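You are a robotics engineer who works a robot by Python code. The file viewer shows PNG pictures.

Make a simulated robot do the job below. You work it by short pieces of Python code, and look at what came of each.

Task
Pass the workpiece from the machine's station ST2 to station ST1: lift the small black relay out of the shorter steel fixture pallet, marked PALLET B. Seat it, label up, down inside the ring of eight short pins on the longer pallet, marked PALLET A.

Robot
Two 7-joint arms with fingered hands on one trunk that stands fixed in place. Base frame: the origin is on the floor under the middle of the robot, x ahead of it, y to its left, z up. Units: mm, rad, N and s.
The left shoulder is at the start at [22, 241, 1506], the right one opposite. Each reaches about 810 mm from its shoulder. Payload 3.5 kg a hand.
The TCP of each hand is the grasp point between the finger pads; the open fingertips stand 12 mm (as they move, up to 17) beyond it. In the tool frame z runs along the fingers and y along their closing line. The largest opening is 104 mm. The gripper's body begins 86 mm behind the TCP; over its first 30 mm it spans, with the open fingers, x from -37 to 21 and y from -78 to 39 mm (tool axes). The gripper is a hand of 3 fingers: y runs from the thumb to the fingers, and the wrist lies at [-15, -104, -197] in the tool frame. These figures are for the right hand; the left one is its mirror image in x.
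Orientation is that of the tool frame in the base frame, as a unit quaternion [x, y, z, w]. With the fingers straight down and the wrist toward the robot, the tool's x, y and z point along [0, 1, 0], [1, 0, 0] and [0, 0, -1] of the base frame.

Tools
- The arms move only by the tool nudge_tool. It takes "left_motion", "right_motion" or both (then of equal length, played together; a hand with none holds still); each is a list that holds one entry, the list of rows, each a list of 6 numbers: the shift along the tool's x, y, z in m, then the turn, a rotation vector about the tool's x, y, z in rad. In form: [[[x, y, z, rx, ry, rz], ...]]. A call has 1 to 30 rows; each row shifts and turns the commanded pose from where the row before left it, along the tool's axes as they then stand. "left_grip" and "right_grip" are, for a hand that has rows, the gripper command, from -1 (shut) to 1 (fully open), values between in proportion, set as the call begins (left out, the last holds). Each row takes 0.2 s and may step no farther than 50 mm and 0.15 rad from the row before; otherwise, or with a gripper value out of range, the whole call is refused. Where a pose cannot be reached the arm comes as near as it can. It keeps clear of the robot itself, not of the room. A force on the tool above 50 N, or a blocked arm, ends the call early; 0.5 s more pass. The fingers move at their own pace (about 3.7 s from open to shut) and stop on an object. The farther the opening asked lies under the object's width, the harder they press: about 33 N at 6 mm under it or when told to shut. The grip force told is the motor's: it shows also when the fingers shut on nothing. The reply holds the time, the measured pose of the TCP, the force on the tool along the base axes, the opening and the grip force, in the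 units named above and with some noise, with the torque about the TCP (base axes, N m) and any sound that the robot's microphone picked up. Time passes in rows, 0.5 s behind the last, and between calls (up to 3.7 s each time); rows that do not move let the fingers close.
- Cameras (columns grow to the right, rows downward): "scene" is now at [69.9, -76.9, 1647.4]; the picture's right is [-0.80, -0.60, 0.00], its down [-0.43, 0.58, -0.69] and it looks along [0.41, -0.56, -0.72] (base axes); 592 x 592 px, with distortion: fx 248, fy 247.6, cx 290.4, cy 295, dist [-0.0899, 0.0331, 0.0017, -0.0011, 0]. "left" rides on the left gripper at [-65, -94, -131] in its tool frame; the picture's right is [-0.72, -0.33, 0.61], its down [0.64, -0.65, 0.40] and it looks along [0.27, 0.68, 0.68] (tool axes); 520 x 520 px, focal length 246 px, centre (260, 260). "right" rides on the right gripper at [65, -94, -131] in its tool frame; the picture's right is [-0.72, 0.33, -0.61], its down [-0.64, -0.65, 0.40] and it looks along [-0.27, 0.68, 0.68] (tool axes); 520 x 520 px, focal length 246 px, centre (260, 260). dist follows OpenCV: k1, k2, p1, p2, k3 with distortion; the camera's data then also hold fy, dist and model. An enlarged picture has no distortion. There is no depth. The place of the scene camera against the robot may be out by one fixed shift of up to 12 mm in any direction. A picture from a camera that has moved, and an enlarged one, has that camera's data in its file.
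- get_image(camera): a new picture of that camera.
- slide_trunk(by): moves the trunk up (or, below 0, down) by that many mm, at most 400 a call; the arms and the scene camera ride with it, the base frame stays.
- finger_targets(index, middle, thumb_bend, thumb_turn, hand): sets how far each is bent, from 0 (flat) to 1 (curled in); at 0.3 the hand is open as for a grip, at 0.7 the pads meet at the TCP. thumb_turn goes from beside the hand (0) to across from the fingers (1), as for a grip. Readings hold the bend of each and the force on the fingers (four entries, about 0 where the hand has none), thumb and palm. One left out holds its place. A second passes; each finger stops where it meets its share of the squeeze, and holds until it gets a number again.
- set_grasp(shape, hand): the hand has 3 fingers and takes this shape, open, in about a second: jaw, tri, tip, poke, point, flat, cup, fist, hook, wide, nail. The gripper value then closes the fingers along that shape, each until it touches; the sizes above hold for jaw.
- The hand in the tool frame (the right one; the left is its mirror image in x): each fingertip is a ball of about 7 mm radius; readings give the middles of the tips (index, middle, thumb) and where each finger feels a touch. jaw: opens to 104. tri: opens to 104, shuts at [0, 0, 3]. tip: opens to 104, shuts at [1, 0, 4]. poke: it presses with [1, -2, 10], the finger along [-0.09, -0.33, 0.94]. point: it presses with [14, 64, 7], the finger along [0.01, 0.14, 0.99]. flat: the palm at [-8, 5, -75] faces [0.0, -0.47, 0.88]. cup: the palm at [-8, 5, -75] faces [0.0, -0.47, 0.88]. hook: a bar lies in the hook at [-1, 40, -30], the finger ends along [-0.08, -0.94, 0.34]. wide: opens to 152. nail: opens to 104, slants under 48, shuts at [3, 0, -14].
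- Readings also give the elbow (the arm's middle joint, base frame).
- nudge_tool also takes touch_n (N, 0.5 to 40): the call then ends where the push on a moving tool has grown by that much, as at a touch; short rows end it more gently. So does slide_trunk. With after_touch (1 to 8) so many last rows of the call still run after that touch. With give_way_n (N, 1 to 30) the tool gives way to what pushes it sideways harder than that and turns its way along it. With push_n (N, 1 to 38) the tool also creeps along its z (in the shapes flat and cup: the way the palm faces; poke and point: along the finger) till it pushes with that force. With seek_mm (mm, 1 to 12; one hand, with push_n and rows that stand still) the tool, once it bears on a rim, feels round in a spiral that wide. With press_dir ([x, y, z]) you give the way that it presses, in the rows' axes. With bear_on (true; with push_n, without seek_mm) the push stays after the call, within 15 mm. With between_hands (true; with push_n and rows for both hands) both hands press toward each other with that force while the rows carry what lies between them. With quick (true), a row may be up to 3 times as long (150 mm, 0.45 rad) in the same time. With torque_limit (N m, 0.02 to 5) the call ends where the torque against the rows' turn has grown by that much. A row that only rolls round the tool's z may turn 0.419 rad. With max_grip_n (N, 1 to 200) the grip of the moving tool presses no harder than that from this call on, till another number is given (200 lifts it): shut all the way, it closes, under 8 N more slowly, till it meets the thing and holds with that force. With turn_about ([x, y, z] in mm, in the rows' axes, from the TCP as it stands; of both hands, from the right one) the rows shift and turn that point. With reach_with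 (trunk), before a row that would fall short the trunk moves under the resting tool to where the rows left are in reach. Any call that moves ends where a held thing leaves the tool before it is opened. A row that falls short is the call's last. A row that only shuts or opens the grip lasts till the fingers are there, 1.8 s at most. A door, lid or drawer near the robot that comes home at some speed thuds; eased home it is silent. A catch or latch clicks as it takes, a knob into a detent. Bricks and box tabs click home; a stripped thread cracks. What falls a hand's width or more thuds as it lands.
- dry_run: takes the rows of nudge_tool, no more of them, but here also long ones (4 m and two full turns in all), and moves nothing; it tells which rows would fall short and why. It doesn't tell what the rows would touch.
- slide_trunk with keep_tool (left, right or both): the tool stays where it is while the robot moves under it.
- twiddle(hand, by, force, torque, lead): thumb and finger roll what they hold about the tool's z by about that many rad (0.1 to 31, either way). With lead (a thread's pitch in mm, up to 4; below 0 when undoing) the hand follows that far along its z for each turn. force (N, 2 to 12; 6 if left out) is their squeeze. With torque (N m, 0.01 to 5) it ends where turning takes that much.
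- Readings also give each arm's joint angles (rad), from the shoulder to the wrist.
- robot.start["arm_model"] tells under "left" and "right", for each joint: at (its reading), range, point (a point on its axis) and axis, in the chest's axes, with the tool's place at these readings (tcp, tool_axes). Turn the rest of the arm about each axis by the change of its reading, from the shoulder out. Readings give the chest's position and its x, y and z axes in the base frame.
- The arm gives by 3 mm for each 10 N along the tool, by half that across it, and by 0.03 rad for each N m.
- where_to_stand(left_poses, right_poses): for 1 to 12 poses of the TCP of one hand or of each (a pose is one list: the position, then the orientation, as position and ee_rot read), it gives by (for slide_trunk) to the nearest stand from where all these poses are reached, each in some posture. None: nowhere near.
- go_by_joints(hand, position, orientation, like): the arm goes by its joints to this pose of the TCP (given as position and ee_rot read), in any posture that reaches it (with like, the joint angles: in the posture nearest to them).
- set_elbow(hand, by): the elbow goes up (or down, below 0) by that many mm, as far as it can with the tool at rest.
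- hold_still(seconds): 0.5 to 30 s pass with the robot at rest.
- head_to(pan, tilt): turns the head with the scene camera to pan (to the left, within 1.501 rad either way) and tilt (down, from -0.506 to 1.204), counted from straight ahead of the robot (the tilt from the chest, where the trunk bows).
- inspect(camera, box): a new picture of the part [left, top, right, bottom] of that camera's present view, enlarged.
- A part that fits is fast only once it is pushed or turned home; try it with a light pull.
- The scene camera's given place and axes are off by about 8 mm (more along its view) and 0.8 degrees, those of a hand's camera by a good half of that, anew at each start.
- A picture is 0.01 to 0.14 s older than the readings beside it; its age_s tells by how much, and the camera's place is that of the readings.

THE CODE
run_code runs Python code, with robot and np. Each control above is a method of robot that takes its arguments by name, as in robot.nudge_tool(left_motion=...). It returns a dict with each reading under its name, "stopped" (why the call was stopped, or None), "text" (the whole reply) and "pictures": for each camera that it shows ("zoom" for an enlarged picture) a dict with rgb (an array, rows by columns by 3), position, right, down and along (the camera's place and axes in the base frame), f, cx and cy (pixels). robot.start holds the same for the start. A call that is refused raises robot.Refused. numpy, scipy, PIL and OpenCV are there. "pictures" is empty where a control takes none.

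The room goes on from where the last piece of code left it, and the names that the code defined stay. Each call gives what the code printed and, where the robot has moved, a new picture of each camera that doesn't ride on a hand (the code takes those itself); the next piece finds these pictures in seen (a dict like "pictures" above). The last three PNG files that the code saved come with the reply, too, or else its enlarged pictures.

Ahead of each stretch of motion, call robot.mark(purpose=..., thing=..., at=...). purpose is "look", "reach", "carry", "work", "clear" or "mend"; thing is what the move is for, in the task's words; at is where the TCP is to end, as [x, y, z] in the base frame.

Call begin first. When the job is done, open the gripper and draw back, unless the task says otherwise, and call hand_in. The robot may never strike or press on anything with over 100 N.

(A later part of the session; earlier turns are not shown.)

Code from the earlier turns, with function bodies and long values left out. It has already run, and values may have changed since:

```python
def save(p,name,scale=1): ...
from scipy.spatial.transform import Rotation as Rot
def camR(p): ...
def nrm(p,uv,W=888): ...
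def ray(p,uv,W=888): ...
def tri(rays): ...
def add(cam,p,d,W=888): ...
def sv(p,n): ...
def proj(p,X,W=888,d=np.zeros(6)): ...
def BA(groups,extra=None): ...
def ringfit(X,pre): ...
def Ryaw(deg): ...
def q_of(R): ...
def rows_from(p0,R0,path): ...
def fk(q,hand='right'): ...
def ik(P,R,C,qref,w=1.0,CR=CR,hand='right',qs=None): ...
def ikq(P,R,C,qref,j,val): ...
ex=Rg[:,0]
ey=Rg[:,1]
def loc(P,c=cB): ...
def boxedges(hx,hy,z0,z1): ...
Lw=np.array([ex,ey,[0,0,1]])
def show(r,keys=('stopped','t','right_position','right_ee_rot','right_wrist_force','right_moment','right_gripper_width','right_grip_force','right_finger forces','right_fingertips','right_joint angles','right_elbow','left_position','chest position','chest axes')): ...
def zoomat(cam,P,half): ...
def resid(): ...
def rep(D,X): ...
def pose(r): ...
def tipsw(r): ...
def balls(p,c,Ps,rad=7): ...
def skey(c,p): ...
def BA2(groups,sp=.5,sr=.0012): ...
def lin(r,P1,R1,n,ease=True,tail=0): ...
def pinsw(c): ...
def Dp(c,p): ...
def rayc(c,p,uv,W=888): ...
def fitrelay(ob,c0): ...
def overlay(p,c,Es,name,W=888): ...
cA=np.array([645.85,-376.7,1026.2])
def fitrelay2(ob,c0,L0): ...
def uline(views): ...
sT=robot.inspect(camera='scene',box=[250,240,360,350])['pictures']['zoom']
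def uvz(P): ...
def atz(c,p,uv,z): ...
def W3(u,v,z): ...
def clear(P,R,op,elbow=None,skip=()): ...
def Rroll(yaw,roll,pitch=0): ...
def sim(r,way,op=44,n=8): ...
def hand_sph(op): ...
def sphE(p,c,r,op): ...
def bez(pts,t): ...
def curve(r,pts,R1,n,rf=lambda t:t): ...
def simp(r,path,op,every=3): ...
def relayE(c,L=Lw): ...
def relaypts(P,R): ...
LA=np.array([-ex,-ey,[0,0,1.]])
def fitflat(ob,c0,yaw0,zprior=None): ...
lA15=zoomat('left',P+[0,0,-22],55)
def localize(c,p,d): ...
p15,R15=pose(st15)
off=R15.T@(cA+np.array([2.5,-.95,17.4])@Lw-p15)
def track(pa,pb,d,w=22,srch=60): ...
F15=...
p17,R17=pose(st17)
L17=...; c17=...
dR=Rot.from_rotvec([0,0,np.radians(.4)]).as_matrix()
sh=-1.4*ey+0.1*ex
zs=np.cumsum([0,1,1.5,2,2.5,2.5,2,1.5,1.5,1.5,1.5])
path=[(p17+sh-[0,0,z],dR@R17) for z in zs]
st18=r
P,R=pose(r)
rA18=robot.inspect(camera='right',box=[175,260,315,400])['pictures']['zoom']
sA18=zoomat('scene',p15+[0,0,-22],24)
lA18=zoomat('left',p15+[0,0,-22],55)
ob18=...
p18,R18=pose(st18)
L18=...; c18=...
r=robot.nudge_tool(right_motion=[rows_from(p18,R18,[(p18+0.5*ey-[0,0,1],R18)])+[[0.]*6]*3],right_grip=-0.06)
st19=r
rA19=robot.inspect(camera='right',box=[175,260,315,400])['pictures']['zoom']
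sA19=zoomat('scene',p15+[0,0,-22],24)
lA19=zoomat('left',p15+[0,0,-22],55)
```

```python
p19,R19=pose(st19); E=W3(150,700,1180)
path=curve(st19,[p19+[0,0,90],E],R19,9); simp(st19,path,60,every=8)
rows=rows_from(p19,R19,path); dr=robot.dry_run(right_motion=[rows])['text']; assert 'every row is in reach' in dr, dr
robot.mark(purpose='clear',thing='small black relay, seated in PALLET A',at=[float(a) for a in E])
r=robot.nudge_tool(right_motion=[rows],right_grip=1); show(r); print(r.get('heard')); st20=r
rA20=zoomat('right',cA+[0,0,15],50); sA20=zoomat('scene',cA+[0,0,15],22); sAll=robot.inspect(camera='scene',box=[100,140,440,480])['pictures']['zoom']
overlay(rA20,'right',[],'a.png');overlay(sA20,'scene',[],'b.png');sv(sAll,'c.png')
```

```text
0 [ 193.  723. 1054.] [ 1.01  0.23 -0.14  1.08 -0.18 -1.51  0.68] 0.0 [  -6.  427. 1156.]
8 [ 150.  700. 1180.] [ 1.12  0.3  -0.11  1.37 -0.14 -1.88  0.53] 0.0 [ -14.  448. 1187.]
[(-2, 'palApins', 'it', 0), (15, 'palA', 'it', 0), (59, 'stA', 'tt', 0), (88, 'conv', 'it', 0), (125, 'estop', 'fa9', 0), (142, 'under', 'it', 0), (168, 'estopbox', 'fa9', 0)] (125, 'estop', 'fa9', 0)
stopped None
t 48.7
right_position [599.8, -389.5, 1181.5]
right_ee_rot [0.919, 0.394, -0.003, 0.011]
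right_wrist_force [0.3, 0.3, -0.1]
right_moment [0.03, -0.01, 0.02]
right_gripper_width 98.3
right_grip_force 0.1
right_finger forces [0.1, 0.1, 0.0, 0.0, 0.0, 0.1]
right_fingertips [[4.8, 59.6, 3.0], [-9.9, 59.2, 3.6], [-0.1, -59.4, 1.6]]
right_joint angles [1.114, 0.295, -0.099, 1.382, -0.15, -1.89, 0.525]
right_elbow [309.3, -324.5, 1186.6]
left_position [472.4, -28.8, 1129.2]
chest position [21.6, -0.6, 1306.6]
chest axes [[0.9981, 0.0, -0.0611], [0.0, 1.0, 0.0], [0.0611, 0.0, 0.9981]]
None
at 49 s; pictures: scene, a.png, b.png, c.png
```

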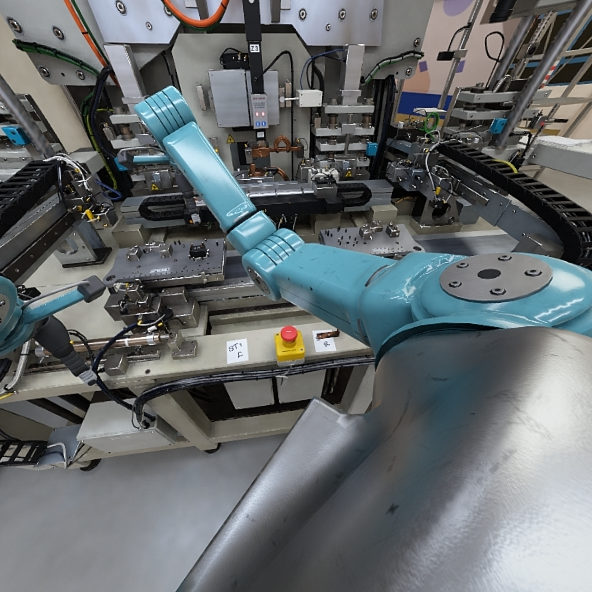

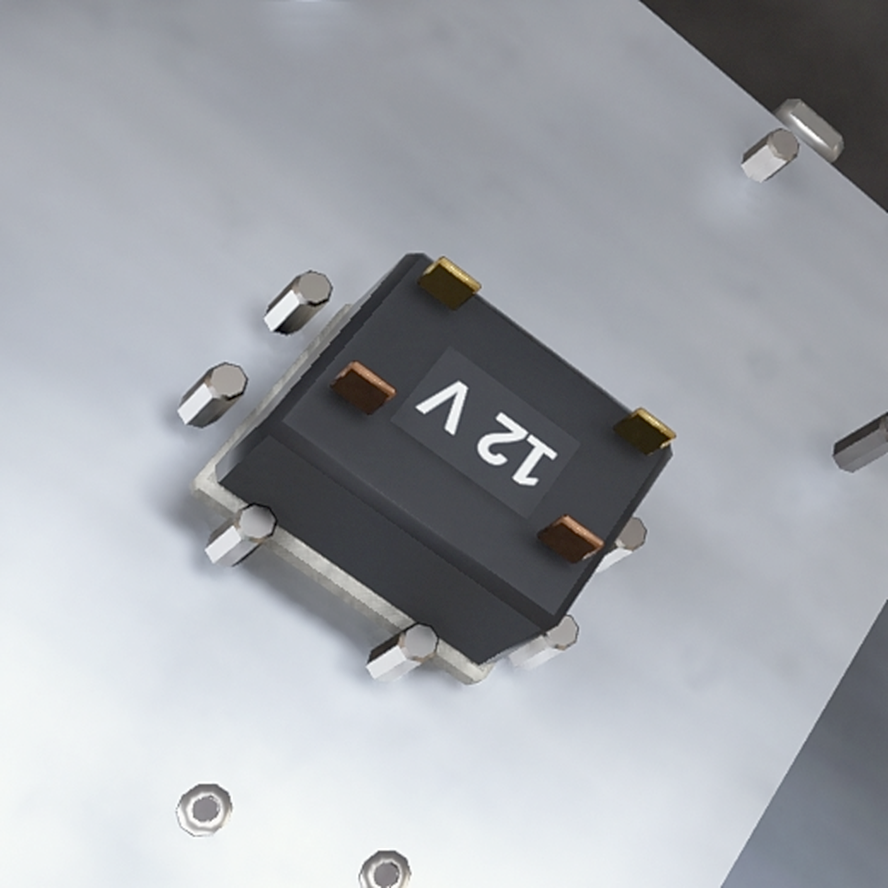

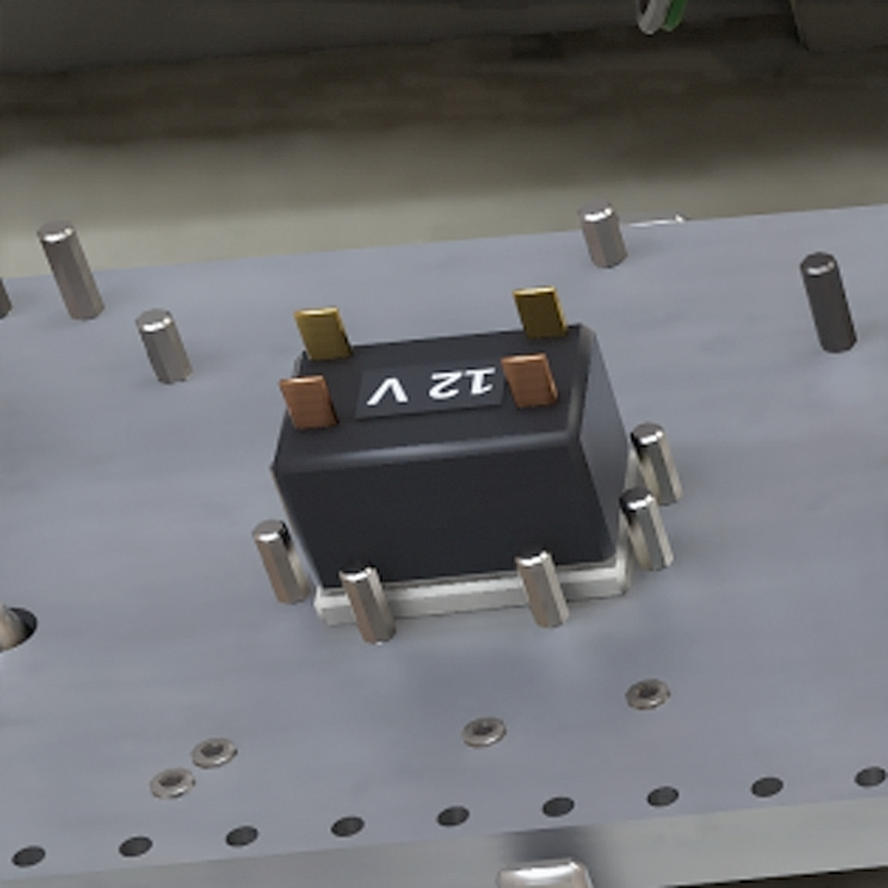

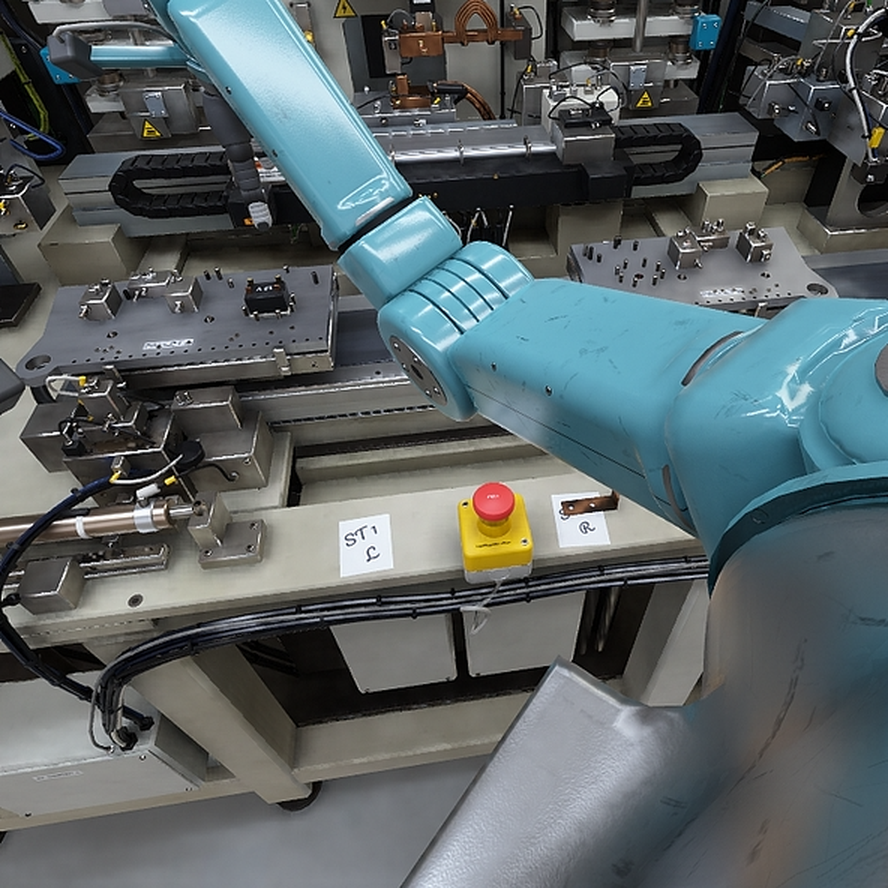

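```python
localize('right',rA20,dict(A8=(314,287),A7=(228,380),A6=(257,522),A5=(420,641),A4=(563,631),A3=(630,533),As2=(204,809),As1=(385,874)))
localize('scene',sA20,dict(A3=(647,431),A4=(636,496),A5=(532,558),A6=(357,573),A7=(269,528),As1=(647,692),As2=(484,730),As3=(214,750),As4=(172,780),Ak=(818,260),Ap=(154,317)))
ob20=[('right',rA20,dict(T2b=(444,257),T2a=(482,285),T1b=(641,407),T1a=(677,435),T4b=(356,361),T4a=(396,391),T3b=(565,516),T3a=(604,544),FR=(191,486))),('scene',sA20,dict(T2b=(295,311),T2a=(337,307),T1b=(513,290),T1a=(555,286),T4b=(279,379),T4a=(323,375),T3b=(501,358),T3a=(544,353)))]
c20,L20=fitrelay2(ob20,c18,L18); print('rel',loc(c20,cA),'rot',np.degrees(Lw@Rot.from_matrix(L20.T@LA).as_rotvec()))
sT2=robot.inspect(camera='scene',box=[250,240,360,350])['pictures']['zoom']
print('stop button, bracket',track(sT,sT2,dict(stop=(313,737),br=(566,771),br2=(705,720)),srch=25))
```

```text
right [ 0.53 -0.61 -1.85] [ 0.01  0.   -0.06] 1.266620260633772
scene [ 0.47 -0.13  0.37] [-0.    0.02 -0.07] 5.2844711469865615
res [-2.  -2.3 -0.2  1.1 -0.9  0.9  0.7  1.  -1.3 -1.3  1.4  0.3 -0.2 -0.2  0.9 -0.3  2.6  1.  -1.7 -0.8 -0.3 -0.3 -0.   1.5  0.4  1.2 -0.4 -0.8 -0.3
 -0.9  0.8  0.5  0.6  0.4]
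rel [-0.45 -1.47  0.57] rot [0.76 0.4  1.36]
stop button, bracket {'stop': (314, 737), 'br': (566, 771)}
at 49 s; pictures: 223_zoom.png
```

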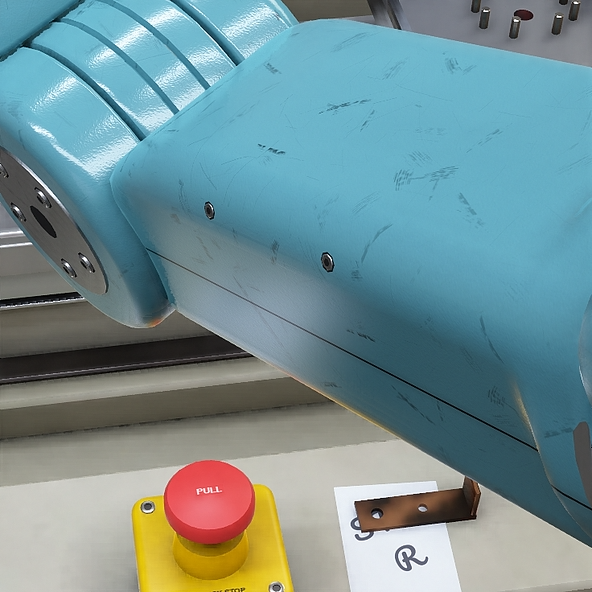

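Request:
hand_in()

```text
Handed in.
```

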